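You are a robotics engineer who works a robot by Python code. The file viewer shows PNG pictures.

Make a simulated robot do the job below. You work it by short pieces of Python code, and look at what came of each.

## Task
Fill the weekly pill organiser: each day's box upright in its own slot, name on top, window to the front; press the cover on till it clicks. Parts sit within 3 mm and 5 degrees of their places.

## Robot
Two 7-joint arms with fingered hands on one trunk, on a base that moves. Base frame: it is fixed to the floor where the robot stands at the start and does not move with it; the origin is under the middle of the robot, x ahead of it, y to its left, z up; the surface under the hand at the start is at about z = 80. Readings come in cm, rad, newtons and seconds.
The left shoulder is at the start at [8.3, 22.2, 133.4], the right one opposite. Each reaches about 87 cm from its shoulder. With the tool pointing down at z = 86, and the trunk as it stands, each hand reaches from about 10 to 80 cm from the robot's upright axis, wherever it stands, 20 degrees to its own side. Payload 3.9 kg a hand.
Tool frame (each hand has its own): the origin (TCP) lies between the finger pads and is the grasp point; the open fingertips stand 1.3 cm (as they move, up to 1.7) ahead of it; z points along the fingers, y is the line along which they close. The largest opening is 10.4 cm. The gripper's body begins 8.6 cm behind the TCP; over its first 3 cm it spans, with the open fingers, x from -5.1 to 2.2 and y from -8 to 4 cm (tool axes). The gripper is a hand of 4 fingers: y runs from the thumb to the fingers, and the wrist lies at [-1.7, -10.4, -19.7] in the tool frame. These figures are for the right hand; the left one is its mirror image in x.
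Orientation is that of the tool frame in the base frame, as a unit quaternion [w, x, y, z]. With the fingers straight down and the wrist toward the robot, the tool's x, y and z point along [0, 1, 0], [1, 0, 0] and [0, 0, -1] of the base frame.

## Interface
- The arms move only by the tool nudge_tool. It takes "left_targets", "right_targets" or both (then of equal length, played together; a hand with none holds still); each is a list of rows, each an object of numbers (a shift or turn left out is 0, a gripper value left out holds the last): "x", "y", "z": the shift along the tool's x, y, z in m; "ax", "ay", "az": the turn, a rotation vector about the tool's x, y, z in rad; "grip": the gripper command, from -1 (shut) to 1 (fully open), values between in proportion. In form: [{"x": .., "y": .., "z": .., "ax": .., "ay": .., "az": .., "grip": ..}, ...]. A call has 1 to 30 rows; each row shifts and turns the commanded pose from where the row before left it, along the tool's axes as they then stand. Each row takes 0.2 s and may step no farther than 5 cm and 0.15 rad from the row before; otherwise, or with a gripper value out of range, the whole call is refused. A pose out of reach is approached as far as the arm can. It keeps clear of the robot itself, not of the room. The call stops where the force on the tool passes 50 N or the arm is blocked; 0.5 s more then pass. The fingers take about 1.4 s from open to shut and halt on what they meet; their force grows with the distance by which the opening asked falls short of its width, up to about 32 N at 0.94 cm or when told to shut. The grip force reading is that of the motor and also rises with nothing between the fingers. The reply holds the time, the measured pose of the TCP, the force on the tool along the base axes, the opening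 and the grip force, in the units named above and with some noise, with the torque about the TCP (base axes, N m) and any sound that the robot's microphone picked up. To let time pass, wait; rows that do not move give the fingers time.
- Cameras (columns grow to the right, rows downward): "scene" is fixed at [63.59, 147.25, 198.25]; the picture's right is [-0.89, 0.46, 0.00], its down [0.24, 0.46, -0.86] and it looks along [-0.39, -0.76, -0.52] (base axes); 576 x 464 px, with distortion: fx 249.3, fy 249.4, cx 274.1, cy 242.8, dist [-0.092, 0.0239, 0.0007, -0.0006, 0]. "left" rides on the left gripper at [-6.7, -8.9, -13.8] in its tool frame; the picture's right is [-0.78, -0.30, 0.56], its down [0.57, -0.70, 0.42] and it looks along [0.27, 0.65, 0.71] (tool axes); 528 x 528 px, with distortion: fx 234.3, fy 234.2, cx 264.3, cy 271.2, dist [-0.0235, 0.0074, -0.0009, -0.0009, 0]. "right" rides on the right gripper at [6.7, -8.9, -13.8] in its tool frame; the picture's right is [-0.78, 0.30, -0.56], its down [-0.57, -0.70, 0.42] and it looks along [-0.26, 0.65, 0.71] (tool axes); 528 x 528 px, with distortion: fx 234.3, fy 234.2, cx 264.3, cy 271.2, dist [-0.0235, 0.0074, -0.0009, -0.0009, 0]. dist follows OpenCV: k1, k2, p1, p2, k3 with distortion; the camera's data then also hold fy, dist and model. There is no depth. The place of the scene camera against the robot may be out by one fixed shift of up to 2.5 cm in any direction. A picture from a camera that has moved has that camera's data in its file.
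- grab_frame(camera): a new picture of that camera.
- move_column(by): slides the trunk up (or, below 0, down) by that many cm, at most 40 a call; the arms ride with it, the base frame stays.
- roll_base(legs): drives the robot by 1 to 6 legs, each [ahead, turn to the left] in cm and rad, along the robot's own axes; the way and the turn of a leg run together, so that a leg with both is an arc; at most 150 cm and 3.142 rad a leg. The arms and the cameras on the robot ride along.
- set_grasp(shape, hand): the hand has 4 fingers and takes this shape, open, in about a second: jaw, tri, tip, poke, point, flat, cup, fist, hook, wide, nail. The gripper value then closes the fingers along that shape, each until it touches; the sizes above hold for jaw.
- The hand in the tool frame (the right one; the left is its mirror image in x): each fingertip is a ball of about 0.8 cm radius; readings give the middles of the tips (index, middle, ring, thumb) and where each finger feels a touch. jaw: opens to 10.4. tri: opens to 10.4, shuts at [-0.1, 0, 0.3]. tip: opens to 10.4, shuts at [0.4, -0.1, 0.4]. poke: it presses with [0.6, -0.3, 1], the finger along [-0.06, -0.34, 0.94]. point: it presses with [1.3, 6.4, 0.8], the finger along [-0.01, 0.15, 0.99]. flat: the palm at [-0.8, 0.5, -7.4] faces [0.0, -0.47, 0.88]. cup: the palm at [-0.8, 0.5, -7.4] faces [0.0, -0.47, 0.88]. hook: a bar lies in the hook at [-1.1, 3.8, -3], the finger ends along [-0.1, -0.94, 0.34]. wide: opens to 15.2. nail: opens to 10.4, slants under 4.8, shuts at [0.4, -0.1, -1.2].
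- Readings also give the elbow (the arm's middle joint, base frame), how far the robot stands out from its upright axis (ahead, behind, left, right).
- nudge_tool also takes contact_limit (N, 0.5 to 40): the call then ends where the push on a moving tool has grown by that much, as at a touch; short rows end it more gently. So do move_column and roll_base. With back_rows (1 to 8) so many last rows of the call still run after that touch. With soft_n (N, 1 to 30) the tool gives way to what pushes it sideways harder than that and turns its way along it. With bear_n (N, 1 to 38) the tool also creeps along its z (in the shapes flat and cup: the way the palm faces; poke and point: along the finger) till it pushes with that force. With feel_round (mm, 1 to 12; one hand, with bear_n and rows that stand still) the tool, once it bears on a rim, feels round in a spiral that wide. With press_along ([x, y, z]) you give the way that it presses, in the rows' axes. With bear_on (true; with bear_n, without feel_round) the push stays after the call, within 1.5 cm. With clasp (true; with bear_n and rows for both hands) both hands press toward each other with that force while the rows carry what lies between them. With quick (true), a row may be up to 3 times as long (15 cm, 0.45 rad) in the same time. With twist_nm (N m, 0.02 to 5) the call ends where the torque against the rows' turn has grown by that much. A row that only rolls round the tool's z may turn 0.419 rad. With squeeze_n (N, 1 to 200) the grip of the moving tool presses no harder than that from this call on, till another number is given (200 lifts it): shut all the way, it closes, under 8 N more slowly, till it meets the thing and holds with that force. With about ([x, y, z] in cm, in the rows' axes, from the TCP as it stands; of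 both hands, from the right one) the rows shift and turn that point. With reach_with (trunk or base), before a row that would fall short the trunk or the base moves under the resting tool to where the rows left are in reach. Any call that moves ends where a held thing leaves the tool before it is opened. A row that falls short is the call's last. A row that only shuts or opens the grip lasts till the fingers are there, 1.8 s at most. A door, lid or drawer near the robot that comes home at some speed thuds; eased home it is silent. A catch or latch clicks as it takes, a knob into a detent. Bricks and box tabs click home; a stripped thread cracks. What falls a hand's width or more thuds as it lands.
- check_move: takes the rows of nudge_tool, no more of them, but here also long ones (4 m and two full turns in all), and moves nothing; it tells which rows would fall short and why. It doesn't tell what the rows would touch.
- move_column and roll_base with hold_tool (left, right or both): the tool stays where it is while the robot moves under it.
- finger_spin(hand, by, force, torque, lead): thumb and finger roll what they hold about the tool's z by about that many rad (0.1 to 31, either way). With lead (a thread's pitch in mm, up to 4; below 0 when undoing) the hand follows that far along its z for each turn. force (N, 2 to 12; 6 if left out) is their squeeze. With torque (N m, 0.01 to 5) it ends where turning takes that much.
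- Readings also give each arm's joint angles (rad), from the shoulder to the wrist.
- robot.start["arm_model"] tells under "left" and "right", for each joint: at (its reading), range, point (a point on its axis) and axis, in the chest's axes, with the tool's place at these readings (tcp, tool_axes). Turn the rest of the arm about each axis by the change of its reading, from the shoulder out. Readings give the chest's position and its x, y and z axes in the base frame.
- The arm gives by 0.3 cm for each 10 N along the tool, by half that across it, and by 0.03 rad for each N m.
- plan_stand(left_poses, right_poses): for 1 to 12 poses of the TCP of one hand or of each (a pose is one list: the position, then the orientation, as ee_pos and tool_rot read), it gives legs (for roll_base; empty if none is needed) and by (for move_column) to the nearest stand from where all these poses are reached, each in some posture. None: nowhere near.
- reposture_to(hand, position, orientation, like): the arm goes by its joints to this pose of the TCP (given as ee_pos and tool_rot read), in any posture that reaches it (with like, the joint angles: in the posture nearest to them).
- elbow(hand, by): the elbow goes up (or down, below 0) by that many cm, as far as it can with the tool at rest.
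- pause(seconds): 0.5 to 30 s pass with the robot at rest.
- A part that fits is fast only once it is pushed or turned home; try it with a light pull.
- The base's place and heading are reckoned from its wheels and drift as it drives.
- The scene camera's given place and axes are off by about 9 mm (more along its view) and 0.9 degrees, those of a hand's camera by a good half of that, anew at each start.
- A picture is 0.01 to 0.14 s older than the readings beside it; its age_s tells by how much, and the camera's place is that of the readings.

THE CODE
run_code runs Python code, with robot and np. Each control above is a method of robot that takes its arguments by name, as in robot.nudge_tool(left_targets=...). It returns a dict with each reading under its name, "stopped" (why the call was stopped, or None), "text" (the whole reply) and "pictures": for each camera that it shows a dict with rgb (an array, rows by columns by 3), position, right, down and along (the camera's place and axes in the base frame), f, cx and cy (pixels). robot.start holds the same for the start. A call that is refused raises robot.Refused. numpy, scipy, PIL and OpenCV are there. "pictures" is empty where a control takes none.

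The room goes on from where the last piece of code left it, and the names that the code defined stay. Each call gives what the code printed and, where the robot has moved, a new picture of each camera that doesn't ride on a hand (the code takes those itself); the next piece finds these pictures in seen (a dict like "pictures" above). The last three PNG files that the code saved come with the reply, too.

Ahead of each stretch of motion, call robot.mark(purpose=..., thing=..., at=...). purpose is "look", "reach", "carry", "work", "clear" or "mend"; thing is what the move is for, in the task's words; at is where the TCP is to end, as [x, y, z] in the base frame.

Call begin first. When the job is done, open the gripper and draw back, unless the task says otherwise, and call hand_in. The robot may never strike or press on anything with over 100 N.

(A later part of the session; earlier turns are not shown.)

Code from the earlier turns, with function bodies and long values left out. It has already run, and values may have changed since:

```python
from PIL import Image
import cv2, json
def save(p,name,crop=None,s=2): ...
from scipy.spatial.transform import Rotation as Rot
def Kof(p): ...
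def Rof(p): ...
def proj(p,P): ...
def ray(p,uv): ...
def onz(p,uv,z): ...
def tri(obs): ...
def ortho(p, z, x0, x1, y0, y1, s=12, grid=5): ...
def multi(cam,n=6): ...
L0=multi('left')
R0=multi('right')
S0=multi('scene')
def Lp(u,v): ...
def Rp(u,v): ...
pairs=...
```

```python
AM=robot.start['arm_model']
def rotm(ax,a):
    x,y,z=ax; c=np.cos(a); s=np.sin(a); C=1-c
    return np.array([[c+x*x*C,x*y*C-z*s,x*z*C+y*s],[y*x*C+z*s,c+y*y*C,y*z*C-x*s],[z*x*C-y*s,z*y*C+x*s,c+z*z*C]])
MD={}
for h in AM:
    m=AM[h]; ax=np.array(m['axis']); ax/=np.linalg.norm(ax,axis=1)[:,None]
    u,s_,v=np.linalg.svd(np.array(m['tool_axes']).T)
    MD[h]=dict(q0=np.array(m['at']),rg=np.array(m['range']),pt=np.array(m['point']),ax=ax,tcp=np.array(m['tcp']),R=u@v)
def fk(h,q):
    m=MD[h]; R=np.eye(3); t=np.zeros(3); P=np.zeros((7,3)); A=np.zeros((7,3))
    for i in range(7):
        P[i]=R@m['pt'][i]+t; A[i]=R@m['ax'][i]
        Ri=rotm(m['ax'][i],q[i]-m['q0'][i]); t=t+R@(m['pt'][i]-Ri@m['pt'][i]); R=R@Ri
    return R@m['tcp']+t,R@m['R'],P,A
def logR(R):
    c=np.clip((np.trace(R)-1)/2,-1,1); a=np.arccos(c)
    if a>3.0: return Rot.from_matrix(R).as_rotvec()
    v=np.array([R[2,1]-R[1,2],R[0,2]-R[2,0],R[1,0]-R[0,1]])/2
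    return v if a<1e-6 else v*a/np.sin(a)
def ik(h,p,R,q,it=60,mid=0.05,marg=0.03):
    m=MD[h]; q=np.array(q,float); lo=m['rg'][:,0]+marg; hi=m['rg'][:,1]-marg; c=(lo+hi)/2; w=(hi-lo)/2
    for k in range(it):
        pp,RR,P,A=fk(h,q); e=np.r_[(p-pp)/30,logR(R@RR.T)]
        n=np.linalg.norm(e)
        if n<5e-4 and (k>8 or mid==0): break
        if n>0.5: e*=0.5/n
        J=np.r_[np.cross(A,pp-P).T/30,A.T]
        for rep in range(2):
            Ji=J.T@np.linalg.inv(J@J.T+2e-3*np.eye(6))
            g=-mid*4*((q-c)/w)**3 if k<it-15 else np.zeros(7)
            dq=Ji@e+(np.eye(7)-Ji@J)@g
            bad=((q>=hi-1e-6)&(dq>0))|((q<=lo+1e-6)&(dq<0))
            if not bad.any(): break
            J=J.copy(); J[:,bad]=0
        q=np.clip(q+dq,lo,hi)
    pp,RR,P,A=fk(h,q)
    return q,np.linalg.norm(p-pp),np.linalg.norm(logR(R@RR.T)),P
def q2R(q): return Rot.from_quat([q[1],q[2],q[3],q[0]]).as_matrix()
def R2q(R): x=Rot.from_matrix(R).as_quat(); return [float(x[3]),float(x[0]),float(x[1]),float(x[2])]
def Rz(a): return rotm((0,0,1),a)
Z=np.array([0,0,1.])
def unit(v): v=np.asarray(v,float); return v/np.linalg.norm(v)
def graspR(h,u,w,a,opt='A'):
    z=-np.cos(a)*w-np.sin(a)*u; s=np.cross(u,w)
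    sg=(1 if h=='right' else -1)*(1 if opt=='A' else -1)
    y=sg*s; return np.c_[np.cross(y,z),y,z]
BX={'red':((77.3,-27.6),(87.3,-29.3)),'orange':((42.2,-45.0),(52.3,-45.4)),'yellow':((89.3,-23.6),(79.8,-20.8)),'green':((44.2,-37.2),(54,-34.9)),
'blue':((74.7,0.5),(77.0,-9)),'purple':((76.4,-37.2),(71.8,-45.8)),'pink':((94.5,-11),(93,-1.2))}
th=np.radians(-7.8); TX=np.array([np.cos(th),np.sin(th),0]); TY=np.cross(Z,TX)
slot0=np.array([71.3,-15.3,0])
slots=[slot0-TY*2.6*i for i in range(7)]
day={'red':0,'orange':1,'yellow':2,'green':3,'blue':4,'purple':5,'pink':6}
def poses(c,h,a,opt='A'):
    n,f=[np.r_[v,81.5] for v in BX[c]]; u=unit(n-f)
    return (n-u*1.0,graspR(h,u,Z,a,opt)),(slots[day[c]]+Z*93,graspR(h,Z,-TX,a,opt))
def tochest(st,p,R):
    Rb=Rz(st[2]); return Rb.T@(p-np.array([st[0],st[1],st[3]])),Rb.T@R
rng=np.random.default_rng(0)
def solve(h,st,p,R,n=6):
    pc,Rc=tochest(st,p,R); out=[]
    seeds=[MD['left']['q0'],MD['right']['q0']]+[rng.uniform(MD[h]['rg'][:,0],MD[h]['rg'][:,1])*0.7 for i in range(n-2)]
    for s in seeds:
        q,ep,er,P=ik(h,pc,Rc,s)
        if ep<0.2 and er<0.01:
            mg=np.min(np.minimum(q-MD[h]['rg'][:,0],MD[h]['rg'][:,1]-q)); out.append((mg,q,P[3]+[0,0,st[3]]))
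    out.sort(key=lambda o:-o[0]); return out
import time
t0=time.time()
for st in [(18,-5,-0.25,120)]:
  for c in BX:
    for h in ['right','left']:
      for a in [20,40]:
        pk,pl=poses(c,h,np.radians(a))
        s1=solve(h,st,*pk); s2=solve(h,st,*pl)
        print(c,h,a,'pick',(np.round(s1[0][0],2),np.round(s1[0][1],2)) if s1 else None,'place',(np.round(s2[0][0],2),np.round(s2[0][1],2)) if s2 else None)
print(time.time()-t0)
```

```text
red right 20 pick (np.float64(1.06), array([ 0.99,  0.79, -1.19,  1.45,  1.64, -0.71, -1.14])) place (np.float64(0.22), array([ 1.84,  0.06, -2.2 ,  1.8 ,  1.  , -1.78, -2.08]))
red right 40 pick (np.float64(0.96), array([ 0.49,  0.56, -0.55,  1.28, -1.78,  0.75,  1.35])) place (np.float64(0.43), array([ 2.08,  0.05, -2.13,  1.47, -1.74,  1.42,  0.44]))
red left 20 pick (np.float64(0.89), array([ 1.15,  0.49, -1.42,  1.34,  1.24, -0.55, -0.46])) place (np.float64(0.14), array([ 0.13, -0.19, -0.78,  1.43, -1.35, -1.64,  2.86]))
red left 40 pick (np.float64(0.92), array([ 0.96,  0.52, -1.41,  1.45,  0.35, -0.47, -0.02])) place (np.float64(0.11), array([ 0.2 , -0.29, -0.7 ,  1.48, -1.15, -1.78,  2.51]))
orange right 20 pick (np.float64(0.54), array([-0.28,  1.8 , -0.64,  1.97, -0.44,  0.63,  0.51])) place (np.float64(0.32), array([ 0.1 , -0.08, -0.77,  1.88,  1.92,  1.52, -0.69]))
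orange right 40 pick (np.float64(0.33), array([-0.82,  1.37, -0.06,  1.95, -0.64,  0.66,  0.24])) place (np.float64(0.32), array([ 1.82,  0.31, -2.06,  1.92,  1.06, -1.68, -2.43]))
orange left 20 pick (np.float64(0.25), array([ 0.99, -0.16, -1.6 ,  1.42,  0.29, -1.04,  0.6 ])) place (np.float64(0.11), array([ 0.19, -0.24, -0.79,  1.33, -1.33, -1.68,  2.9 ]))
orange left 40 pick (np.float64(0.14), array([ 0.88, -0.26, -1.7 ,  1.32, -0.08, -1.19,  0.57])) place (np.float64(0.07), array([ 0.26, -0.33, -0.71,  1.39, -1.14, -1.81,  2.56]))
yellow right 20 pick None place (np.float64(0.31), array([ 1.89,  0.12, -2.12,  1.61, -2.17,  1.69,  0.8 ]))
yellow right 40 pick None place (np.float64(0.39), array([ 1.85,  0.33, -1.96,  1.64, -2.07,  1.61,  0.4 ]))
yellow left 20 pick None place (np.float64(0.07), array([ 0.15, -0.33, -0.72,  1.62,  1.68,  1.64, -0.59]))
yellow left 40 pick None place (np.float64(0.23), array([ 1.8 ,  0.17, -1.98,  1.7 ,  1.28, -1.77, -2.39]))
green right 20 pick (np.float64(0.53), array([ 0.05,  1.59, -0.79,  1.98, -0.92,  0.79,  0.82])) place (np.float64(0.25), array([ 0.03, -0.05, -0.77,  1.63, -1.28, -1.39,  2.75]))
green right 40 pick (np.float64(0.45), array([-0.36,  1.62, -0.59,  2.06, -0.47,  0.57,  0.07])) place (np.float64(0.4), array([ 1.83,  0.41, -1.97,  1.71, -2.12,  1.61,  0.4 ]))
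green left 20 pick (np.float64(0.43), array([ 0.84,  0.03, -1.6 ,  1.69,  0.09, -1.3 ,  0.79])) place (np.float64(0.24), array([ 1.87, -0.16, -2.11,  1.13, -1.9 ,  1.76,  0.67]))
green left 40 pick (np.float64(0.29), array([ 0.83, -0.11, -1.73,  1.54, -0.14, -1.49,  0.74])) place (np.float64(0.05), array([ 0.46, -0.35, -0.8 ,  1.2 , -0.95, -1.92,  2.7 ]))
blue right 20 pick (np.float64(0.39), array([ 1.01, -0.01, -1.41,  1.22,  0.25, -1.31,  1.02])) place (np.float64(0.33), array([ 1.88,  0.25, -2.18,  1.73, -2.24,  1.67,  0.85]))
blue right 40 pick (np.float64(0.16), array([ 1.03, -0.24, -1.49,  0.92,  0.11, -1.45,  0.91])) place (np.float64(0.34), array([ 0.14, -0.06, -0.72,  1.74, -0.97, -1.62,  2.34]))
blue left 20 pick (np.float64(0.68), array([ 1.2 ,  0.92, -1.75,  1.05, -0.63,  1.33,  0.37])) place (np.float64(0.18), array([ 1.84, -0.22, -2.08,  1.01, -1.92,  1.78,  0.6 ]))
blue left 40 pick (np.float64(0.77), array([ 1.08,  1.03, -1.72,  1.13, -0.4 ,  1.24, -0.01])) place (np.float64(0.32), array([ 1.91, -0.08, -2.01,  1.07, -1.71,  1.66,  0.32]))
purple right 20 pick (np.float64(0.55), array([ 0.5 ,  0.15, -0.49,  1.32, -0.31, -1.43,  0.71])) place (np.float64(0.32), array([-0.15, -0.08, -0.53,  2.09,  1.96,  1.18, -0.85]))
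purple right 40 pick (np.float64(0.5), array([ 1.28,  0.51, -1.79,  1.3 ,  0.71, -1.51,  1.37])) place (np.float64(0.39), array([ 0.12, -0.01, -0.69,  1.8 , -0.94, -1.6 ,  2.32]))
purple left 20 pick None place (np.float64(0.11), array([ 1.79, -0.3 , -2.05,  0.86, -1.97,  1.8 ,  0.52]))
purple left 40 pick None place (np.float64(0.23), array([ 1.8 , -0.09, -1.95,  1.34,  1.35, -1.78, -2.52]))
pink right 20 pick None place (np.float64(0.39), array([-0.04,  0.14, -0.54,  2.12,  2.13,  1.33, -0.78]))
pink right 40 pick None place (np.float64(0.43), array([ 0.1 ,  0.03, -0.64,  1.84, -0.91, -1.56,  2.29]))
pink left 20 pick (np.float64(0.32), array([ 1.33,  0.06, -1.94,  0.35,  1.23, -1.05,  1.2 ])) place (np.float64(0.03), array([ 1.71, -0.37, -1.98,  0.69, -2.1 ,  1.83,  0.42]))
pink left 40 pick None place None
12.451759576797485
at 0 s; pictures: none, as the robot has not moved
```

```python
robot.mark(purpose='reach',thing='day box',at=[47.5,-40.6,113.8])
r=robot.set_grasp(shape='tip',hand='right')
print(r['text'])
R1=multi('right'); save(R1,'right.png')
S1=multi('scene'); save(S1,'scene.png',(155,175,215,235),14)
```

```text
t: 0.9
left_ee_pos: [59.66, 10.65, 108.92]
left_tool_rot: [-0.001, 0.707, 0.707, 0.0]
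left_wrist_force: [0.4, 0.1, 0.8]
left_ft_torque: [-0.02, 0.0, 0.04]
left_finger_gap: 10.38
left_grasp_force: 0.0
left_shape: jaw
left_fingertips: [[-1.23, 5.91, 0.37], [1.12, 6.02, 0.48], [3.52, 6.01, 0.0], [-0.08, -6.01, 0.09]]
left_joint angles: [0.702, 0.733, -0.766, 1.983, 0.492, -1.513, 1.037]
left_elbow: [27.54, 37.69, 117.83]
right_ee_pos: [47.49, -40.56, 113.85]
right_tool_rot: [0.0, 0.707, 0.707, 0.0]
right_wrist_force: [-0.6, -0.3, 0.1]
right_ft_torque: [0.03, 0.01, -0.04]
right_finger_gap: 9.82
right_grasp_force: 0.1
right_shape: tip
right_fingertips: [[1.26, 5.77, 0.31], [-1.09, -0.31, -4.13], [-3.02, -0.73, -5.12], [-0.02, -5.96, 0.08]]
right_joint angles: [-0.037, 2.548, -0.595, 2.279, 0.808, -0.005, 1.511]
right_elbow: [10.13, -39.92, 155.97]
trunk travel left (down, up): [-78.2, 15.8]
robot x, y, heading: [0.31, 0.07, -0.002]
stands out: [67.4, 23.5, 45.2, 48.3]
chest position: [0.11, -0.04, 132.9]
chest axes: [[1.0, 0.0, -0.0001], [0.0, 1.0, 0.0001], [0.0001, -0.0001, 1.0]]
at 1 s; pictures: scene, right.png, scene.png
```

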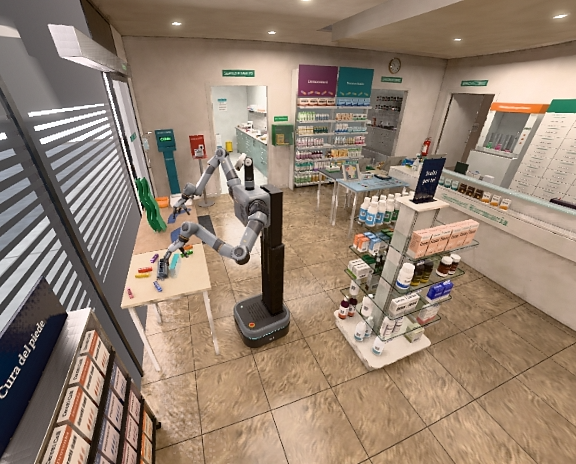

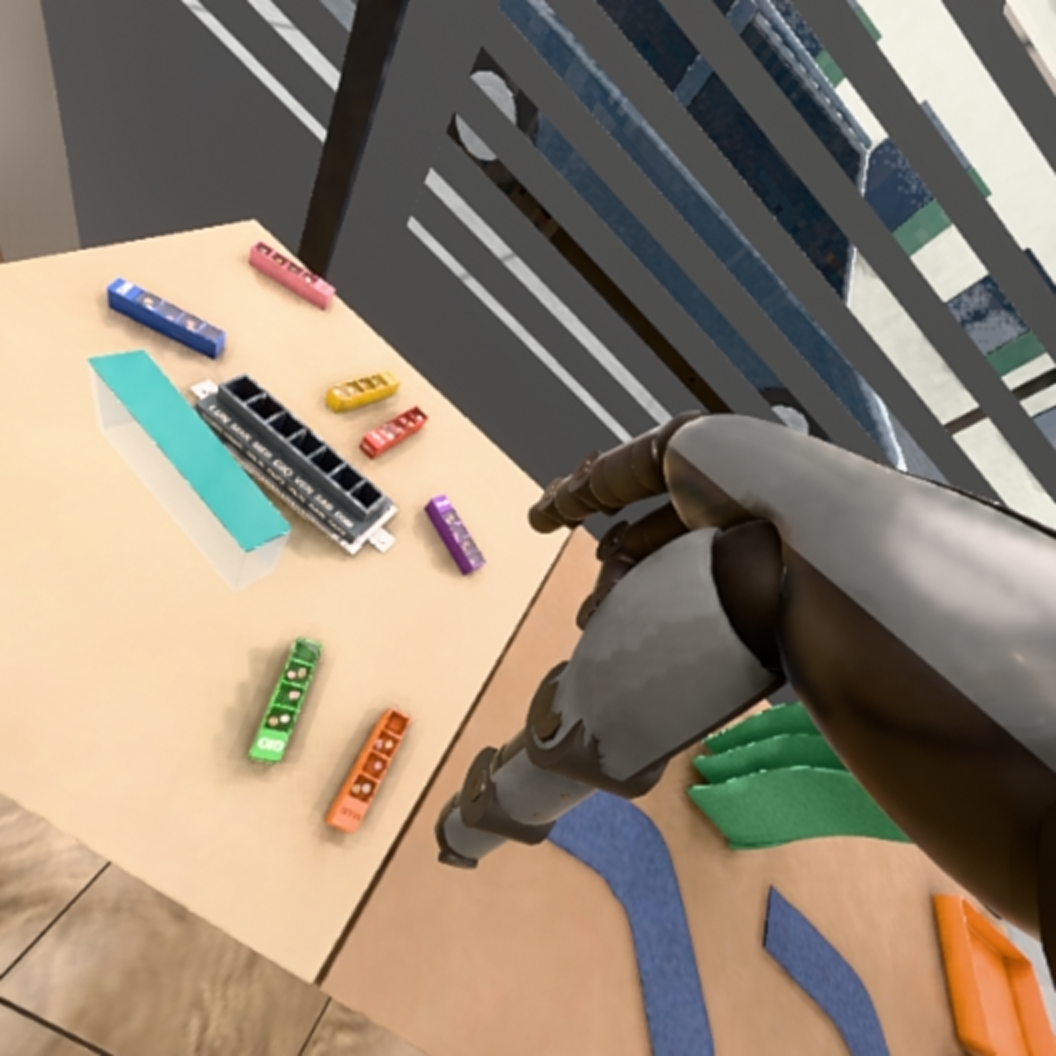

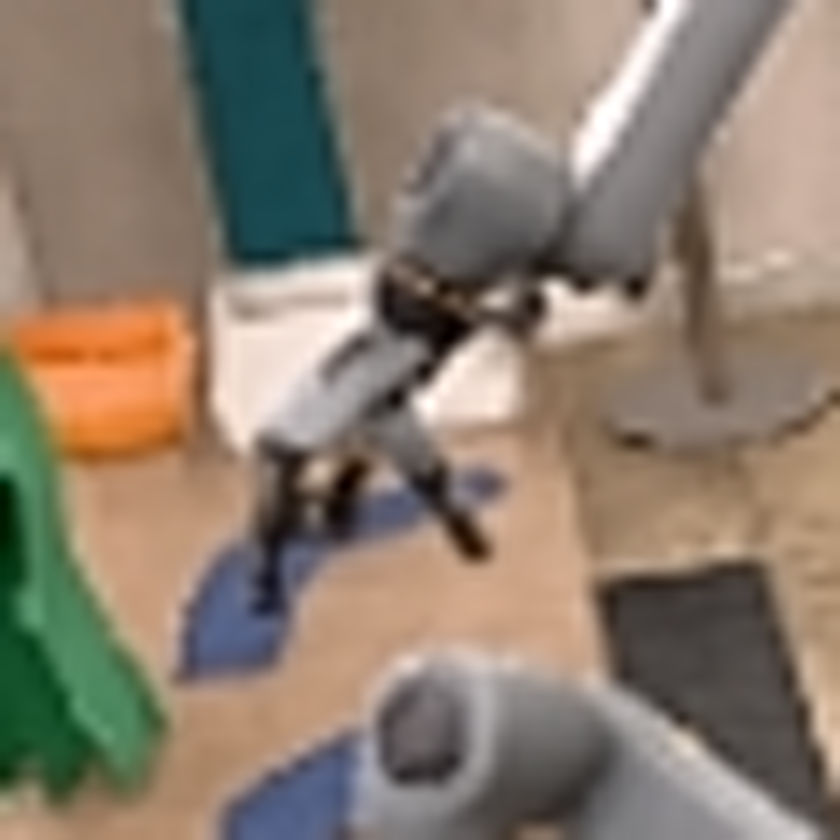

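```python
def brot(ax,a):
    K=np.array([[0,-ax[2],ax[1]],[ax[2],0,-ax[0]],[-ax[1],ax[0],0]])
    return np.eye(3)+np.sin(a)[:,None,None]*K+(1-np.cos(a))[:,None,None]*(K@K)
def bfk(h,Q):
    m=MD[h]; n=len(Q); R=np.tile(np.eye(3),(n,1,1)); t=np.zeros((n,3)); P=np.zeros((n,7,3)); A=np.zeros((n,7,3))
    for i in range(7):
        P[:,i]=R@m['pt'][i]+t; A[:,i]=R@m['ax'][i]
        Ri=brot(m['ax'][i],Q[:,i]-m['q0'][i]); t=t+np.einsum('nij,nj->ni',R,m['pt'][i]-Ri@m['pt'][i]); R=R@Ri
    return R@m['tcp']+t,R@m['R'],P,A
def bik(h,p,R,Q,it=50):
    m=MD[h]; lo=m['rg'][:,0]+.02; hi=m['rg'][:,1]-.02; c=(lo+hi)/2; w=(hi-lo)/2; Q=Q.copy()
    for k in range(it):
        pp,RR,P,A=bfk(h,Q); e=np.c_[(p-pp)/30,Rot.from_matrix(R@RR.transpose(0,2,1)).as_rotvec()]
        n=np.linalg.norm(e,axis=1); e*=np.minimum(1,0.5/(n+1e-9))[:,None]
        J=np.concatenate([np.cross(A,pp[:,None]-P)/30,A],2).transpose(0,2,1)
        Ji=J.transpose(0,2,1)@np.linalg.inv(J@J.transpose(0,2,1)+2e-3*np.eye(6))
        g=-0.3*((Q-c)/w)**5 if k<it-12 else 0*Q
        dq=np.einsum('nij,nj->ni',Ji,e-np.einsum('nij,nj->ni',J,g))+g
        Q=np.clip(Q+dq,lo,hi)
    pp,RR,P,A=bfk(h,Q)
    ok=(np.linalg.norm(p-pp,axis=1)<0.2)&(np.linalg.norm(Rot.from_matrix(R@RR.transpose(0,2,1)).as_rotvec(),axis=1)<0.01)
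    mg=np.min(np.minimum(Q-m['rg'][:,0],m['rg'][:,1]-Q),1)
    return Q,np.where(ok,mg,-1),P
SEEDS=np.array([[0.7,0.73,-0.77,1.5,0.5,-1.2,1.0],[0.7,0.73,-0.77,1.5,-0.5,1.2,-1.0],[1.2,0.7,-1.4,1.3,1.5,-1,-1.5],[1.2,0.7,-1.4,1.3,-1.5,1,1.0]])
def base_gap(st):
    g=[]
    for leg in [(46.5,6.5),(39.5,-45.5)]:
        d=Rz(st[2]).T@np.array([leg[0]-st[0],leg[1]-st[1],0]); q=np.abs(d[:2])-13.5
        g.append(np.linalg.norm(np.maximum(q,0))-10-2)
    return min(g)
stands=[]
for y in [4,-2,-8,-14,-20]:
    for hd in [-0.4,-0.14,0.1,0.35]:
        x=30
        while base_gap((x,y,hd))<3: x-=0.5
        for z in [112,122]: stands.append((x,y,hd,z))
combos=[(c,h,a,o) for c in BX for h in ['right','left'] for (a,o) in ([(15,'B'),(15,'A')] if c=='yellow' else [(32,'B'),(32,'A')])]
res={}
t0=time.time()
for h in ['right','left']:
    keys=[];PP=[];RR=[];QQ=[]
    for st in stands:
        for cb in combos:
            if cb[1]!=h: continue
            for j,ps in enumerate(poses(cb[0],h,np.radians(cb[2]),cb[3])):
                pc,Rc=tochest(st,*ps); keys.append((st,cb,j))
                for s in SEEDS: PP.append(pc);RR.append(Rc);QQ.append(s)
    Q,mg,P=bik(h,np.array(PP),np.array(RR),np.array(QQ))
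    mg=mg.reshape(-1,4)
    for k,m_ in zip(keys,mg): res[k]=m_.max()
print(time.time()-t0)
for st in stands:
    s=''
    for c in BX:
        o=[(min(res[(st,cb,0)],res[(st,cb,1)]),cb) for cb in combos if cb[0]==c and cb[3]=='B']; b=max(o)
        o=[(min(res[(st,cb,0)],res[(st,cb,1)]),cb) for cb in combos if cb[0]==c and cb[3]=='A']; a=max(o)
        s+=' %s B%s%.1f A%s%.1f |'%(c[:3],b[1][1][0],b[0],a[1][1][0],a[0])
    print(st,s)
```

```text
8.192620277404785
(14.5, 4, -0.4, 112)  red Br0.7 Ar0.6 | ora Br0.2 Ar0.6 | yel Br-1.0 Ar-1.0 | gre Br0.1 Ar0.5 | blu Bl0.4 Ar0.4 | pur Bl0.6 Ar0.5 | pin Br-1.0 Ar-1.0 |
(14.5, 4, -0.4, 122)  red Br0.5 Ar0.5 | ora Br0.4 Ar0.5 | yel Br-1.0 Ar-1.0 | gre Br0.4 Ar0.4 | blu Bl0.7 Ar0.3 | pur Br-1.0 Ar0.4 | pin Br-1.0 Ar-1.0 |
(17.0, 4, -0.14, 112)  red Br0.5 Ar0.4 | ora Br-1.0 Ar0.4 | yel Br-1.0 Ar-1.0 | gre Br-1.0 Ar0.4 | blu Bl0.5 Ar0.4 | pur Br-1.0 Ar0.4 | pin Br-1.0 Ar-1.0 |
(17.0, 4, -0.14, 122)  red Br0.6 Ar0.4 | ora Br0.3 Ar0.4 | yel Br-1.0 Ar-1.0 | gre Br0.2 Ar0.4 | blu Bl0.6 Ar0.4 | pur Br-1.0 Ar0.4 | pin Br-1.0 Ar-1.0 |
(18.0, 4, 0.1, 112)  red Br0.3 Ar0.3 | ora Br-1.0 Ar0.3 | yel Br-1.0 Ar-1.0 | gre Br-1.0 Ar0.3 | blu Bl0.5 Ar0.3 | pur Br-1.0 Ar0.2 | pin Br0.5 Ar-1.0 |
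(18.0, 4, 0.1, 122)  red Br0.4 Ar0.3 | ora Br0.2 Ar0.4 | yel Br-1.0 Ar-1.0 | gre Br0.2 Ar0.3 | blu Bl0.4 Ar0.4 | pur Br-1.0 Ar0.4 | pin Br0.6 Ar-1.0 |
(17.0, 4, 0.35, 112)  red Br0.2 Ar0.3 | ora Br0.1 Ar0.2 | yel Br0.2 Ar0.2 | gre Br-1.0 Ar0.2 | blu Bl0.2 Ar0.1 | pur Br0.0 Ar0.1 | pin Br0.5 Ar-1.0 |
(17.0, 4, 0.35, 122)  red Br0.3 Ar0.4 | ora Br0.3 Ar0.4 | yel Br-1.0 Ar-1.0 | gre Br0.2 Ar0.4 | blu Br0.2 Ar0.3 | pur Br-1.0 Ar0.3 | pin Br0.4 Ar-1.0 |
(13.5, -2, -0.4, 112)  red Br0.6 Ar0.5 | ora Br0.1 Ar0.5 | yel Br-1.0 Ar-1.0 | gre Br0.1 Ar0.6 | blu Bl0.4 Al0.3 | pur Bl0.5 Ar0.5 | pin Br-1.0 Ar-1.0 |
(13.5, -2, -0.4, 122)  red Br0.4 Ar0.4 | ora Br0.4 Ar0.4 | yel Br-1.0 Ar-1.0 | gre Br0.4 Ar0.5 | blu Bl0.6 Al0.3 | pur Bl0.6 Ar0.4 | pin Br-1.0 Ar-1.0 |
(16.5, -2, -0.14, 112)  red Br0.4 Ar0.4 | ora Br-1.0 Ar0.4 | yel Br-1.0 Ar-1.0 | gre Br-1.0 Ar0.4 | blu Bl0.5 Ar0.4 | pur Bl0.4 Ar0.4 | pin Br-1.0 Ar-1.0 |
(16.5, -2, -0.14, 122)  red Br0.6 Ar0.4 | ora Br0.3 Ar0.4 | yel Br-1.0 Ar-1.0 | gre Br0.2 Ar0.4 | blu Bl0.7 Ar0.4 | pur Br-1.0 Ar0.4 | pin Br-1.0 Ar-1.0 |
(18.5, -2, 0.1, 112)  red Br0.2 Ar0.4 | ora Br-1.0 Ar0.3 | yel Br-1.0 Ar-1.0 | gre Br-1.0 Ar0.3 | blu Bl0.6 Ar0.3 | pur Br-1.0 Ar0.3 | pin Br0.3 Ar-1.0 |
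(18.5, -2, 0.1, 122)  red Br0.4 Ar0.3 | ora Br0.1 Ar0.3 | yel Br-1.0 Ar-1.0 | gre Br0.1 Ar0.3 | blu Bl0.6 Ar0.4 | pur Br-1.0 Ar0.4 | pin Br0.5 Ar-1.0 |
(19.0, -2, 0.35, 112)  red Br-1.0 Ar0.3 | ora Br-1.0 Ar0.2 | yel Br0.1 Ar0.2 | gre Br-1.0 Ar0.2 | blu Bl0.4 Ar0.1 | pur Br0.1 Ar0.1 | pin Br0.3 Ar-1.0 |
(19.0, -2, 0.35, 122)  red Br0.2 Ar0.3 | ora Br0.2 Ar0.3 | yel Br0.3 Ar0.1 | gre Br0.1 Ar0.3 | blu Bl0.3 Ar0.3 | pur Br0.2 Ar0.3 | pin Br0.3 Ar-1.0 |
(15.5, -8, -0.4, 112)  red Br0.5 Ar0.4 | ora Br0.1 Ar0.4 | yel Br-1.0 Ar-1.0 | gre Br0.1 Ar0.4 | blu Bl0.3 Al0.3 | pur Bl0.3 Ar0.5 | pin Br-1.0 Al0.3 |
(15.5, -8, -0.4, 122)  red Bl0.4 Al0.4 | ora Br0.3 Al0.4 | yel Br-1.0 Ar-1.0 | gre Br0.3 Ar0.4 | blu Bl0.5 Al0.3 | pur Bl0.5 Ar0.5 | pin Br-1.0 Ar-1.0 |
(16.5, -8, -0.14, 112)  red Br0.4 Al0.4 | ora Br-1.0 Ar0.4 | yel Br-1.0 Ar-1.0 | gre Br-1.0 Al0.4 | blu Bl0.4 Ar0.4 | pur Bl0.5 Ar0.4 | pin Br-1.0 Ar-1.0 |
(16.5, -8, -0.14, 122)  red Br0.5 Al0.4 | ora Br0.2 Ar0.3 | yel Br-1.0 Ar-1.0 | gre Br0.2 Ar0.4 | blu Bl0.6 Ar0.3 | pur Bl0.5 Ar0.4 | pin Br-1.0 Ar-1.0 |
(19.0, -8, 0.1, 112)  red Br0.2 Al0.4 | ora Br-1.0 Ar0.2 | yel Br0.2 Ar-1.0 | gre Br-1.0 Ar0.2 | blu Bl0.5 Ar0.3 | pur Bl0.3 Ar0.3 | pin Br0.2 Ar-1.0 |
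(19.0, -8, 0.1, 122)  red Br0.3 Ar0.4 | ora Br0.0 Ar0.2 | yel Br-1.0 Ar-1.0 | gre Br0.1 Ar0.2 | blu Bl0.7 Ar0.3 | pur Br-1.0 Ar0.4 | pin Br0.4 Ar-1.0 |
(21.0, -8, 0.35, 112)  red Br-1.0 Ar0.3 | ora Br-1.0 Ar0.2 | yel Br-1.0 Ar0.2 | gre Br-1.0 Ar0.1 | blu Bl0.6 Ar0.2 | pur Br-1.0 Ar0.1 | pin Br0.1 Ar-1.0 |
(21.0, -8, 0.35, 122)  red Br0.2 Ar0.3 | ora Br0.1 Ar0.3 | yel Br0.3 Ar0.1 | gre Br0.1 Ar0.3 | blu Bl0.5 Ar0.4 | pur Br0.2 Ar0.3 | pin Br0.2 Ar-1.0 |
(21.5, -14, -0.4, 112)  red Br0.4 Al0.4 | ora Br-1.0 Al0.4 | yel Bl0.1 Al0.0 | gre Bl0.1 Al0.4 | blu Bl0.1 Al0.4 | pur Bl0.1 Ar0.5 | pin Br-1.0 Al0.3 |
(21.5, -14, -0.4, 122)  red Br0.3 Al0.3 | ora Br0.3 Al0.3 | yel Br-1.0 Ar-1.0 | gre Br0.3 Al0.4 | blu Bl0.2 Al0.4 | pur Bl0.3 Ar0.4 | pin Br-1.0 Al0.3 |
(19.0, -14, -0.14, 112)  red Bl0.3 Al0.4 | ora Br-1.0 Al0.4 | yel Br-1.0 Ar-1.0 | gre Br-1.0 Al0.4 | blu Bl0.2 Al0.4 | pur Bl0.3 Ar0.4 | pin Br0.3 Al0.3 |
(19.0, -14, -0.14, 122)  red Br0.5 Al0.4 | ora Br0.2 Al0.3 | yel Br-1.0 Ar-1.0 | gre Br0.2 Al0.4 | blu Bl0.4 Al0.4 | pur Bl0.5 Ar0.4 | pin Br-1.0 Ar-1.0 |
(20.5, -14, 0.1, 112)  red Br0.1 Al0.5 | ora Br-1.0 Al0.2 | yel Br0.1 Ar-1.0 | gre Br-1.0 Al0.3 | blu Bl0.4 Ar0.4 | pur Bl0.4 Ar0.3 | pin Br0.1 Ar-1.0 |
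(20.5, -14, 0.1, 122)  red Br0.3 Al0.4 | ora Br0.0 Ar0.3 | yel Br0.3 Ar-1.0 | gre Br0.2 Al0.2 | blu Bl0.6 Ar0.3 | pur Bl0.4 Ar0.3 | pin Br0.3 Ar-1.0 |
(23.5, -14, 0.35, 112)  red Br-1.0 Al0.4 | ora Br-1.0 Ar0.2 | yel Br-1.0 Ar0.2 | gre Br-1.0 Al0.2 | blu Bl0.5 Ar0.2 | pur Bl0.2 Ar0.2 | pin Br-1.0 Ar-1.0 |
(23.5, -14, 0.35, 122)  red Br0.1 Ar0.3 | ora Br0.1 Ar0.3 | yel Br0.2 Ar0.2 | gre Br0.1 Ar0.2 | blu Bl0.7 Ar0.3 | pur Br0.1 Ar0.4 | pin Br0.1 Ar-1.0 |
(19.5, -20, -0.4, 112)  red Br0.2 Al0.3 | ora Br0.1 Al0.3 | yel Bl0.1 Al0.2 | gre Br0.2 Al0.3 | blu Bl0.1 Al0.4 | pur Bl0.1 Ar0.4 | pin Br-1.0 Al0.4 |
(19.5, -20, -0.4, 122)  red Bl0.3 Al0.4 | ora Br0.3 Al0.3 | yel Br-1.0 Ar-1.0 | gre Br0.4 Al0.3 | blu Bl0.3 Al0.3 | pur Bl0.3 Ar0.3 | pin Br-1.0 Al0.4 |
(17.0, -20, -0.14, 112)  red Br0.4 Al0.4 | ora Br0.0 Al0.4 | yel Br-1.0 Ar-1.0 | gre Bl0.1 Al0.4 | blu Bl0.3 Al0.4 | pur Bl0.3 Ar0.4 | pin Br-1.0 Al0.4 |
(17.0, -20, -0.14, 122)  red Bl0.5 Al0.4 | ora Br0.3 Al0.4 | yel Br-1.0 Ar-1.0 | gre Br0.3 Al0.4 | blu Bl0.4 Al0.4 | pur Bl0.4 Ar0.4 | pin Br-1.0 Ar-1.0 |
(18.0, -20, 0.1, 112)  red Bl0.3 Al0.5 | ora Br-1.0 Al0.4 | yel Br0.2 Ar-1.0 | gre Br-1.0 Al0.4 | blu Bl0.5 Ar0.4 | pur Bl0.4 Ar0.4 | pin Br0.1 Ar-1.0 |
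(18.0, -20, 0.1, 122)  red Br0.4 Al0.4 | ora Br0.1 Al0.4 | yel Br-1.0 Ar-1.0 | gre Br0.3 Al0.4 | blu Bl0.5 Ar0.2 | pur Bl0.5 Ar0.4 | pin Br-1.0 Ar-1.0 |
(26.0, -20, 0.35, 112)  red Bl0.1 Al0.5 | ora Br-1.0 Al0.2 | yel Br-1.0 Ar0.2 | gre Br-1.0 Al0.3 | blu Bl0.4 Ar0.3 | pur Bl0.3 Ar0.3 | pin Br-1.0 Ar-1.0 |
(26.0, -20, 0.35, 122)  red Br0.1 Ar0.4 | ora Br0.0 Ar0.3 | yel Br0.2 Ar0.2 | gre Br0.0 Ar0.2 | blu Bl0.5 Ar0.3 | pur Bl0.3 Ar0.3 | pin Br-1.0 Ar-1.0 |
at 1 s; pictures: none, as the robot has not moved
```

```python
print('green thing',onz(R0,[(346,396),(365,424),(350,376),(452,420),(395,352)],80.3).round(0).tolist(), onz(S0,[(155.5,231.5),(166,229),(141,180)],80.3).round(0).tolist())
ZT=80.3
def hand_spheres(h,g=2.1):
    S=[(0.85,g/2+.8,.4,.8),(1.0,g/2+1.6,-2,.95),(1.2,max(4.0,g/2+1.8),-5,1.1),(1.2,3.5,-9,1.3),(0,-g/2-.8,.3,.8),(0,-g/2-1.8,-2,1),(0,-max(4,g/2+1.5),-5,1.4),(0,-4,-9,2.2),
       (-1.1,-.3,-4.1,.8),(-1.1,2,-3.6,1),(-1.1,3.5,-5.5,1),(-3,-.7,-5.1,.8),(-3.3,1.7,-4.3,1),(-3.6,3.3,-6,1)]
    for x in(-3.3,.5):
        for y,z in((2,-9.5),(-1,-12),(-4,-14)): S.append((x,y,z,1.9))
    S+=[(-1.7,-7,-15.3,3.8),(-1.7,-10.4,-19.7,5.5),(6.7,-8.9,-13.8,2.5)]
    S=np.array(S,float)
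    if h=='left': S[:,0]*=-1
    return S
def obb(c,R,hs): return (np.array(c,float),np.array(R,float),np.array(hs,float))
def dist_obb(P,o):
    q=np.abs((P-o[0])@o[1])-o[2]; return np.linalg.norm(np.maximum(q,0),axis=1)+np.minimum(q.max(1),0)
OB={}
OB['tray']=obb(np.r_[slots[3][:2],82.7],Rz(th),(1.7,9.4,2.5)); OB['plinth']=obb(np.r_[(slots[3]-TX*0.8)[:2],81.6],Rz(th),(3.2,10.2,1.4))
OB['cover']=obb((60.8,-18.7,85),Rz(np.radians(-20)),(2.1,9.8,4.6)); OB['wall']=obb((116,0,100),Rz(th),(5,200,100))
def lying(c):
    n,f=[np.r_[v,81.5] for v in BX[c]]; u=unit(n-f); return obb((n+f)/2,np.c_[u,np.cross(Z,u),Z],(5.2,1.1,1.25))
def standing(c): return obb(np.r_[slots[day[c]][:2],86.6],Rz(th),(1.25,1.1,5.2))
for c in BX: OB[c]=lying(c)
def clear(h,p,R,ob,g=2.1,elbow=None,skip=(),table=True):
    S=hand_spheres(h,g); P=p+S[:,:3]@R.T; r=S[:,3]
    if elbow is not None:
        w=P[-2]; F=np.array([w+(elbow-w)*t for t in np.linspace(.15,1,8)]); P=np.r_[P,F]; r=np.r_[r,np.full(8,5.)]
    out=[]
    for k,o in ob.items():
        if k in skip: continue
        d=dist_obb(P,o)-r; out.append((round(float(d.min()),1),k,int(d.argmin())))
    if table:
        d=P[:,2]-r-ZT; d[[0,4]]=9; out.append((round(float(d.min()),1),'table',int(d.argmin())))
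    return sorted(out)[:3]
def PIN(h): return np.array([0.42 if h=='right' else -0.42,-0.05,0.35])
plan=[('red','right',20,3.3),('purple','left',25,1.0),('green','right',25,1.0),('blue','left',30,1.0),('orange','right',25,1.0),('yellow','right',15,1.0),('pink','right',30,1.0)]
def pp(c,h,a,d):
    n,f=[np.r_[v,81.5] for v in BX[c]]; u=unit(n-f); a=np.radians(a)
    R1=graspR(h,u,Z,a,'B'); R2=graspR(h,Z,-TX,a,'B')
    zt=91.8-d+(2.1 if c in('blue','orange','yellow','pink') else 0)
    return (n-u*d-R1@PIN(h),R1),(slots[day[c]]+Z*zt-R2@PIN(h),R2)
def best(h,st,ps):
    pc,Rc=tochest(st,*ps); S=np.r_[SEEDS,rng.uniform(MD[h]['rg'][:,0],MD[h]['rg'][:,1],(12,7))*.7]
    Q,mg,P=bik(h,np.tile(pc,(len(S),1)),np.tile(Rc,(len(S),1,1)),S); i=mg.argmax()
    return mg[i],Q[i],Rz(st[2])@P[i,3]+[st[0],st[1],st[3]]
for st in [(20.5,-13,0.1,122),(20.5,-13,0.1,129),(19.5,-10,0.1,120),(16,-6,-0.2,122)]:
    print(st,round(base_gap(st),1)); ob=dict(OB)
    for c,h,a,d in plan:
        pk,pl=pp(c,h,a,d); m1,q1,e1=best(h,st,pk); m2,q2,e2=best(h,st,pl)
        print(' ',c,'pick %.2f'%m1,q1.round(1),e1.round(0),clear(h,*pk,ob,3.5,e1,(c,))[:2],'\n      place %.2f'%m2,q2.round(1),e2.round(0),clear(h,*pl,ob,3.1,e2,(c,))[:2])
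        ob[c]=standing(c)
```

```text
green thing [[62.0, -88.0, 80.0], [58.0, -96.0, 80.0], [68.0, -89.0, 80.0], [77.0, -147.0, 80.0], [88.0, -112.0, 80.0]] [[71.0, -101.0, 80.0], [61.0, -102.0, 80.0], [79.0, -307.0, 80.0]]
(20.5, -13, 0.1, 122) 2.7
  red pick 0.53 [ 1.4  0.6 -1.9  1.3 -1.9  1.5 -0.1] [ 60. -39. 122.] [(1.5, 'yellow', 5), (2.3, 'table', 5)] 
      place 0.48 [-0.   0.7 -0.9  2.  -0.8 -0.5 -0. ] [ 32. -51.  98.] [(-0.5, 'cover', 2), (2.2, 'tray', 0)]
  purple pick 0.36 [ 1.2 -0.  -1.6  1.   1.  -0.5  1.1] [ 52.   3. 111.] [(1.9, 'plinth', 5), (2.1, 'tray', 6)] 
      place 0.73 [ 0.8  0.4 -1.5  1.8 -0.4 -0.7  0.1] [ 47.  18. 103.] [(1.3, 'cover', 22), (4.4, 'tray', 0)]
  green pick 0.13 [-1.   0.7 -0.7  2.4 -1.  -1.3  2.5] [  7. -49. 109.] [(2.2, 'table', 5), (2.9, 'orange', 1)] 
      place 0.33 [-0.4  0.3 -0.1  2.2 -2.3  0.6  1.2] [ 20. -42.  96.] [(0.1, 'purple', 5), (0.9, 'cover', 22)]
  blue pick 0.66 [ 0.   0.3 -0.5  1.9  0.2 -1.   0.9] [28. 16. 94.] [(2.0, 'table', 5), (8.8, 'cover', 22)] 
      place 0.59 [ 0.8  0.5 -1.5  1.9 -0.2 -0.7  0. ] [ 48.  21. 106.] [(-0.1, 'purple', 0), (0.7, 'green', 4)]
  orange pick -1.00 [-1.1  0.5 -0.5  2.4 -0.9 -1.3  2.5] [  4. -46. 111.] [(2.2, 'table', 5), (14.4, 'cover', 22)] 
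      place 0.30 [-0.4  0.  -0.2  2.2 -2.5  0.7  1.2] [ 20. -35.  94.] [(-0.1, 'red', 0), (1.5, 'green', 4)]
  yellow pick -1.00 [ 1.1  0.3 -0.6  0.3  1.6 -1.3 -1.2] [ 59. -34. 114.] [(2.4, 'table', 5), (8.1, 'wall', 21)] 
      place 0.36 [-0.5  0.1 -0.2  2.2 -2.2  0.5  0.8] [ 18. -38.  95.] [(-1.0, 'cover', 22), (-0.1, 'orange', 0)]
  pink pick 0.91 [ 1.   0.5 -1.2  1.   1.2 -0.4  0.8] [ 57. -39. 110.] [(2.0, 'table', 5), (6.3, 'purple', 25)] 
      place 0.29 [-0.5  0.5  0.1  2.2 -2.   0.7  1.3] [ 20. -50.  99.] [(-0.1, 'purple', 0), (1.0, 'blue', 0)]
(20.5, -13, 0.1, 129) 2.7
  red pick 0.61 [ 1.3  0.5 -1.9  1.1 -2.   1.4 -0.2] [ 60. -37. 123.] [(1.5, 'yellow', 5), (2.3, 'table', 5)] 
      place 0.73 [-0.   0.7 -0.9  1.8 -1.2 -0.4  0.4] [ 32. -50. 105.] [(-0.5, 'cover', 2), (2.2, 'tray', 0)]
  purple pick 0.09 [ 1.1 -0.3 -1.5  0.5  1.2 -0.3  0.7] [ 48.  -3. 115.] [(1.9, 'plinth', 5), (2.1, 'tray', 6)] 
      place 0.76 [ 0.7  0.4 -1.5  1.6 -0.7 -0.5  0.3] [ 45.  17. 108.] [(1.3, 'cover', 22), (4.4, 'tray', 0)]
  green pick 0.20 [-0.9  0.5 -0.7  2.1 -1.  -1.2  2.6] [  7. -47. 114.] [(2.2, 'table', 5), (2.9, 'orange', 1)] 
      place 0.56 [-0.5  0.3 -0.2  2.  -2.1  0.4  0.9] [ 19. -42. 103.] [(0.1, 'purple', 5), (0.9, 'cover', 22)]
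  blue pick 0.87 [ 0.4  0.8 -1.1  1.6  0.  -0.6  1.8] [ 36.  28. 109.] [(2.0, 'table', 5), (8.8, 'cover', 22)] 
      place 0.78 [ 0.7  0.5 -1.5  1.7 -0.4 -0.5  0.1] [ 45.  20. 109.] [(-0.1, 'purple', 0), (0.7, 'green', 4)]
  orange pick 0.20 [ 0.2  1.3 -1.8  2.3 -0.3 -1.7 -2.7] [ 35. -62. 120.] [(2.2, 'table', 5), (14.4, 'cover', 22)] 
      place 0.49 [-0.4  0.1 -0.2  2.  -2.4  0.5  1. ] [ 20. -37. 102.] [(-0.1, 'red', 0), (1.5, 'green', 4)]
  yellow pick -1.00 [ 1.   0.4 -0.7  0.5  1.6 -1.2 -1.2] [ 57. -36. 116.] [(2.4, 'table', 5), (8.1, 'wall', 21)] 
      place 0.59 [-0.4  0.3 -0.4  1.9 -1.8  0.1  0.5] [ 20. -43. 103.] [(-1.0, 'cover', 22), (-0.1, 'orange', 0)]
  pink pick 0.47 [ 1.   0.2 -1.1  0.5  1.5 -0.4  0.3] [ 56. -31. 115.] [(2.0, 'table', 5), (7.4, 'blue', 24)] 
      place 0.47 [-0.5  0.5 -0.   2.  -1.9  0.5  1. ] [ 19. -49. 106.] [(-0.1, 'purple', 0), (1.0, 'blue', 0)]
(19.5, -10, 0.1, 120) 3.0
  red pick 0.54 [ 1.5  0.7 -1.9  1.3 -1.9  1.5 -0.2] [ 59. -39. 121.] [(1.5, 'yellow', 5), (2.3, 'table', 5)] 
      place 0.43 [-0.4  0.1 -0.2  2.1 -2.4  0.5  1. ] [ 19. -33.  92.] [(-0.5, 'cover', 2), (2.2, 'tray', 0)]
  purple pick 0.23 [ 1.3 -0.2 -1.5  0.8  1.1 -0.5  1. ] [ 51.   2. 110.] [(1.9, 'plinth', 5), (2.1, 'tray', 6)] 
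      place 0.73 [ 0.9  0.3 -1.5  1.7 -0.3 -0.7  0.1] [ 48.  18. 102.] [(1.3, 'cover', 22), (4.4, 'tray', 0)]
  green pick 0.05 [-1.1  0.6 -0.6  2.5 -0.9 -1.2  2.4] [  4. -46. 109.] [(2.2, 'table', 5), (2.9, 'orange', 1)] 
      place 0.32 [-0.4  0.3 -0.   2.2 -2.2  0.7  1.2] [ 20. -40.  94.] [(0.1, 'purple', 5), (0.9, 'cover', 22)]
  blue pick 0.66 [ 0.1  0.3 -0.5  1.9  0.1 -1.   1. ] [30. 20. 92.] [(2.0, 'table', 5), (8.8, 'cover', 22)] 
      place 0.65 [ 1.1  0.5 -1.6  1.9 -0.2 -0.7  0.2] [ 51.  21. 109.] [(-0.1, 'purple', 0), (0.7, 'green', 4)]
  orange pick -1.00 [-1.1  0.3 -0.3  2.5 -0.8 -1.1  2.3] [  2. -38. 107.] [(2.2, 'table', 5), (14.4, 'cover', 22)] 
      place 0.27 [-0.3  0.2 -0.1  2.2 -2.5  0.7  1.4] [ 22. -38.  92.] [(-0.1, 'red', 0), (1.5, 'green', 4)]
  yellow pick -1.00 [ 1.1  0.5 -0.6  0.5  1.6 -1.4 -1.1] [ 57. -35. 111.] [(2.4, 'table', 5), (8.1, 'wall', 21)] 
      place 0.32 [-0.5  0.2 -0.1  2.2 -2.2  0.5  0.9] [ 18. -38.  93.] [(-1.0, 'cover', 22), (-0.1, 'orange', 0)]
  pink pick 0.99 [ 1.   0.6 -1.2  1.   1.3 -0.5  0.7] [ 56. -38. 109.] [(2.0, 'table', 5), (5.8, 'purple', 25)] 
      place 0.31 [-0.5  0.7  0.2  2.2 -1.9  0.6  1.3] [ 20. -50. 100.] [(-0.1, 'purple', 0), (1.0, 'blue', 0)]
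(16, -6, -0.2, 122) 2.7
  red pick 0.64 [ 1.4  0.2 -1.8  0.7 -1.9  1.4 -0.5] [ 49. -32. 118.] [(1.5, 'yellow', 5), (2.3, 'table', 5)] 
      place 0.74 [ 0.8  0.9 -1.5  1.8 -0.9 -0.5  0.7] [ 35. -50. 109.] [(-0.5, 'cover', 2), (2.2, 'tray', 0)]
  purple pick 0.47 [ 1.1  0.1 -1.3  0.8  0.9 -0.5  1.1] [ 52.   3. 109.] [(1.9, 'plinth', 5), (2.1, 'tray', 6)] 
      place 0.80 [ 0.6  0.4 -1.2  1.7 -0.4 -0.7 -0.1] [46. 18. 99.] [(1.3, 'cover', 22), (4.4, 'tray', 0)]
  green pick 0.21 [-0.7  0.3 -0.5  2.3 -0.8 -1.1  1.9] [ -2. -31. 100.] [(2.2, 'table', 5), (2.9, 'orange', 1)] 
      place 0.67 [ 0.   0.4 -0.3  1.8 -2.1  0.6  1.1] [ 19. -40.  95.] [(0.1, 'purple', 5), (0.9, 'cover', 22)]
  blue pick 0.63 [-0.1  0.3 -0.3  1.9  0.1 -1.   1. ] [30. 21. 94.] [(2.0, 'table', 5), (8.8, 'cover', 22)] 
      place 0.65 [ 0.4  0.4 -1.   1.9 -0.2 -0.8 -0.5] [43. 18. 97.] [(-0.1, 'purple', 0), (0.7, 'green', 4)]
  orange pick 0.24 [-0.8  0.2 -0.3  2.3 -0.7 -1.2  1.9] [ -1. -28.  99.] [(2.2, 'table', 5), (14.4, 'cover', 22)] 
      place 0.56 [ 0.9  1.  -1.5  2.  -0.6 -0.4  0.6] [ 34. -53. 114.] [(-0.1, 'red', 0), (1.5, 'green', 4)]
  yellow pick -1.00 [ 1.   0.4 -0.9  1.   1.7 -1.3 -0.9] [ 44. -39. 110.] [(2.4, 'table', 5), (8.1, 'wall', 21)] 
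      place 0.66 [-0.   0.3 -0.3  1.9 -2.1  0.5  0.9] [ 18. -38.  94.] [(-1.0, 'cover', 22), (-0.1, 'orange', 0)]
  pink pick -1.00 [ 0.9  0.5 -1.5  1.5  1.3 -0.3  0.9] [ 40. -43. 107.] [(2.0, 'table', 5), (3.9, 'purple', 24)] 
      place 0.66 [ 0.   0.6 -0.2  1.9 -1.9  0.7  1.2] [ 19. -45.  98.] [(-0.1, 'purple', 0), (1.0, 'blue', 0)]
at 1 s; pictures: none, as the robot has not moved
```

```python
from scipy.spatial.transform import RotationSpline
from scipy.interpolate import PchipInterpolator, CubicSpline
def dense(wps,n=400):
    # wps: list of (p,R); smooth path through them
    P=np.array([w[0] for w in wps],float); Rs=Rot.from_matrix(np.array([w[1] for w in wps]))
    L=[max(np.linalg.norm(P[i+1]-P[i])/4.0,(Rs[i].inv()*Rs[i+1]).magnitude()/0.14,1e-3) for i in range(len(P)-1)]
    s=np.r_[0,np.cumsum(L)]; ss=np.linspace(0,s[-1],n)
    Pd=PchipInterpolator(s,P)(ss)
    # rotation: pchip on chained fraction so that held orientations stay held
    ang=np.r_[0,np.cumsum([(Rs[i].inv()*Rs[i+1]).magnitude()+1e-6 for i in range(len(P)-1)])]
    a=PchipInterpolator(s,ang)(ss)
    from scipy.spatial.transform import Slerp
    Rd=Slerp(ang,Rs)(np.clip(a,0,ang[-1]))
    return Pd,Rd
def sample(wps,vmax=3.6,wmax=0.135,n=None,ease=2.0):
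    Pd,Rd=dense(wps)
    d=np.maximum(np.linalg.norm(np.diff(Pd,axis=0),axis=1)/vmax,(Rd[:-1].inv()*Rd[1:]).magnitude()/wmax)+1e-9
    c=np.r_[0,np.cumsum(d)]; T=c[-1]
    N=n or max(1,int(np.ceil(T+min(ease,2*T))))
    k=np.arange(N)+.5; e=max(N-T,1e-3); e=min(e,N/2)
    v=np.minimum(1,np.minimum(k/e,(N-k)/e)); u=np.cumsum(v)/v.sum()*T
    idx=np.interp(u,c,np.arange(len(c))); i0=np.minimum(idx.astype(int),len(c)-2); f=idx-i0
    out=[]
    for i,ff in zip(i0,f):
        out.append((Pd[i]*(1-ff)+Pd[i+1]*ff,(Rd[i]*Rot.from_rotvec((Rd[i].inv()*Rd[i+1]).as_rotvec()*ff)).as_matrix()))
    return out
def torows(start,path,grips=None):
    rows=[]; p,R=start
    for i,(p2,R2) in enumerate(path):
        d=R.T@(p2-p)/100; w=logR(R.T@R2)
        row=dict(x=float(d[0]),y=float(d[1]),z=float(d[2]),ax=float(w[0]),ay=float(w[1]),az=float(w[2]))
        if grips is not None and grips[i] is not None: row['grip']=float(grips[i])
        rows.append(row); p,R=p2,R2
    return rows
def follow(h,st,q,path):
    out=[];worst=(9,0);err=0;E=[]
    for i,ps in enumerate(path):
        pc,Rc=tochest(st,*ps); q,ep,er,P=ik(h,pc,Rc,q,it=25,mid=0.03)
        mg=np.minimum(q-MD[h]['rg'][:,0],MD[h]['rg'][:,1]-q); worst=min(worst,(round(mg.min(),2),int(mg.argmin())+1,i)); err=max(err,ep,er*20)
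        E.append(Rz(st[2])@P[3]+[st[0],st[1],st[3]]); out.append(q)
    return out,E,worst,round(err,2)
def ride(st0,st1,p,R):
    pc,Rc=tochest(st0,p,R); Rb=Rz(st1[2]); return Rb@pc+[st1[0],st1[1],st1[3]],Rb@Rc
def legs_end(st,legs):
    x,y,hd=st[:3]
    for d,t in legs:
        for i in range(50):
            hd+=t/100; x+=d/50*np.cos(hd); y+=d/50*np.sin(hd); hd+=t/100
    return x,y,hd
print(legs_end((0.3,0.07,0),[[6,-0.55],[10.5,0.33]]))
st0=(0.11,-0.04,0,132.9)
RD=np.array([[0,1,0],[1,0,0],[0,0,-1.]])
for sa in [(15.5,-6,-0.22,124),(14,-6,-0.3,124)]:
    print(sa,base_gap(sa))
    q=MD['right']['q0']; cur=ride(st0,sa,np.array([47.5,-40.56,113.85]),RD); print(cur[0])
    for c,a,d in [('red',22,2.8),('green',32,1),('orange',32,1)]:
        pk,pl=pp(c,'right',a,d)
        mid=graspR('right',unit([0,-1,0]),Z,0,'B')
        w=[cur]+([] if c=='red' else [((cur[0]+pk[0])/2+Z*10,Rz(-0.3)@RD)])+[(pk[0]+Z*8,pk[1]),pk]
        path=sample(w); Q,E,worst,err=follow('right',sa,q,path); q=Q[-1]; print(c,'reach',len(path),worst,err,q.round(1),E[-1].round(0))
        w=[pk,(pk[0]+Z*10,pk[1]),(np.r_[(pl[0][:2]+pk[0][:2])/2,106],Rz(-0.2)@RD),(pl[0]+Z*10,pl[1]),pl]
        path=sample(w); Q,E,worst,err=follow('right',sa,q,path); q=Q[-1]; print(c,'carry',len(path),worst,err,q.round(1),E[-1].round(0))
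        cur=pl
```

```text
(np.float64(15.689376286630448), np.float64(-5.464340863043163), -0.21999999999999842)
(15.5, -6, -0.22, 124) 3.0516693104887747
[ 52.9051158  -55.88526648 104.95      ]
red reach 18 (np.float64(0.04), 2, 0) 0.01 [ 0.8 -0.1 -0.6  0.7 -0.3 -1.5  2.4] [ 40. -26. 105.]
red carry 35 (np.float64(0.18), 6, 5) 0.01 [ 0.4  0.7 -1.1  1.7 -0.6 -0.3 -0. ] [ 27. -46. 102.]
green reach 28 (np.float64(0.03), 4, 20) 0.01 [-0.8  0.3 -0.5  2.2 -0.8 -0.9  2. ] [ -3. -29. 103.]
green carry 32 (np.float64(0.03), 4, 3) 6.99 [ 0.4  0.8 -0.9  2.   0.2 -0.4 -0.6] [ 24. -51. 105.]
orange reach 30 (np.float64(0.03), 4, 18) 1.87 [-0.8  0.2 -0.3  2.2 -0.8 -1.   2. ] [ -2. -27. 102.]
orange carry 34 (np.float64(0.03), 4, 4) 4.9 [ 0.4  0.7 -1.   2.   0.2 -0.5 -0.5] [ 27. -48. 104.]
(14, -6, -0.3, 124) 4.021399880012524
[ 47.29891745 -58.71493713 104.95      ]
red reach 19 (np.float64(0.04), 2, 0) 0.01 [ 1.1 -0.2 -1.1  0.3  0.2 -1.4  2.5] [ 40. -24. 110.]
red carry 35 (np.float64(0.19), 6, 6) 0.01 [ 0.5  0.6 -1.2  1.6 -0.5 -0.3 -0. ] [ 26. -45. 102.]
green reach 28 (np.float64(0.08), 4, 22) 0.01 [-0.6  0.3 -0.5  2.1 -0.8 -1.   1.9] [ -3. -30. 100.]
green carry 32 (np.float64(0.03), 4, 4) 3.65 [ 0.5  0.8 -1.1  1.9  0.3 -0.4 -0.6] [ 24. -51. 106.]
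orange reach 30 (np.float64(0.07), 4, 20) 0.01 [-0.6  0.2 -0.4  2.1 -0.8 -1.   2. ] [ -2. -27. 100.]
orange carry 34 (np.float64(0.03), 4, 5) 5.03 [ 0.6  0.7 -1.1  1.9  0.2 -0.5 -0.5] [ 27. -48. 106.]
at 1 s; pictures: none, as the robot has not moved
```

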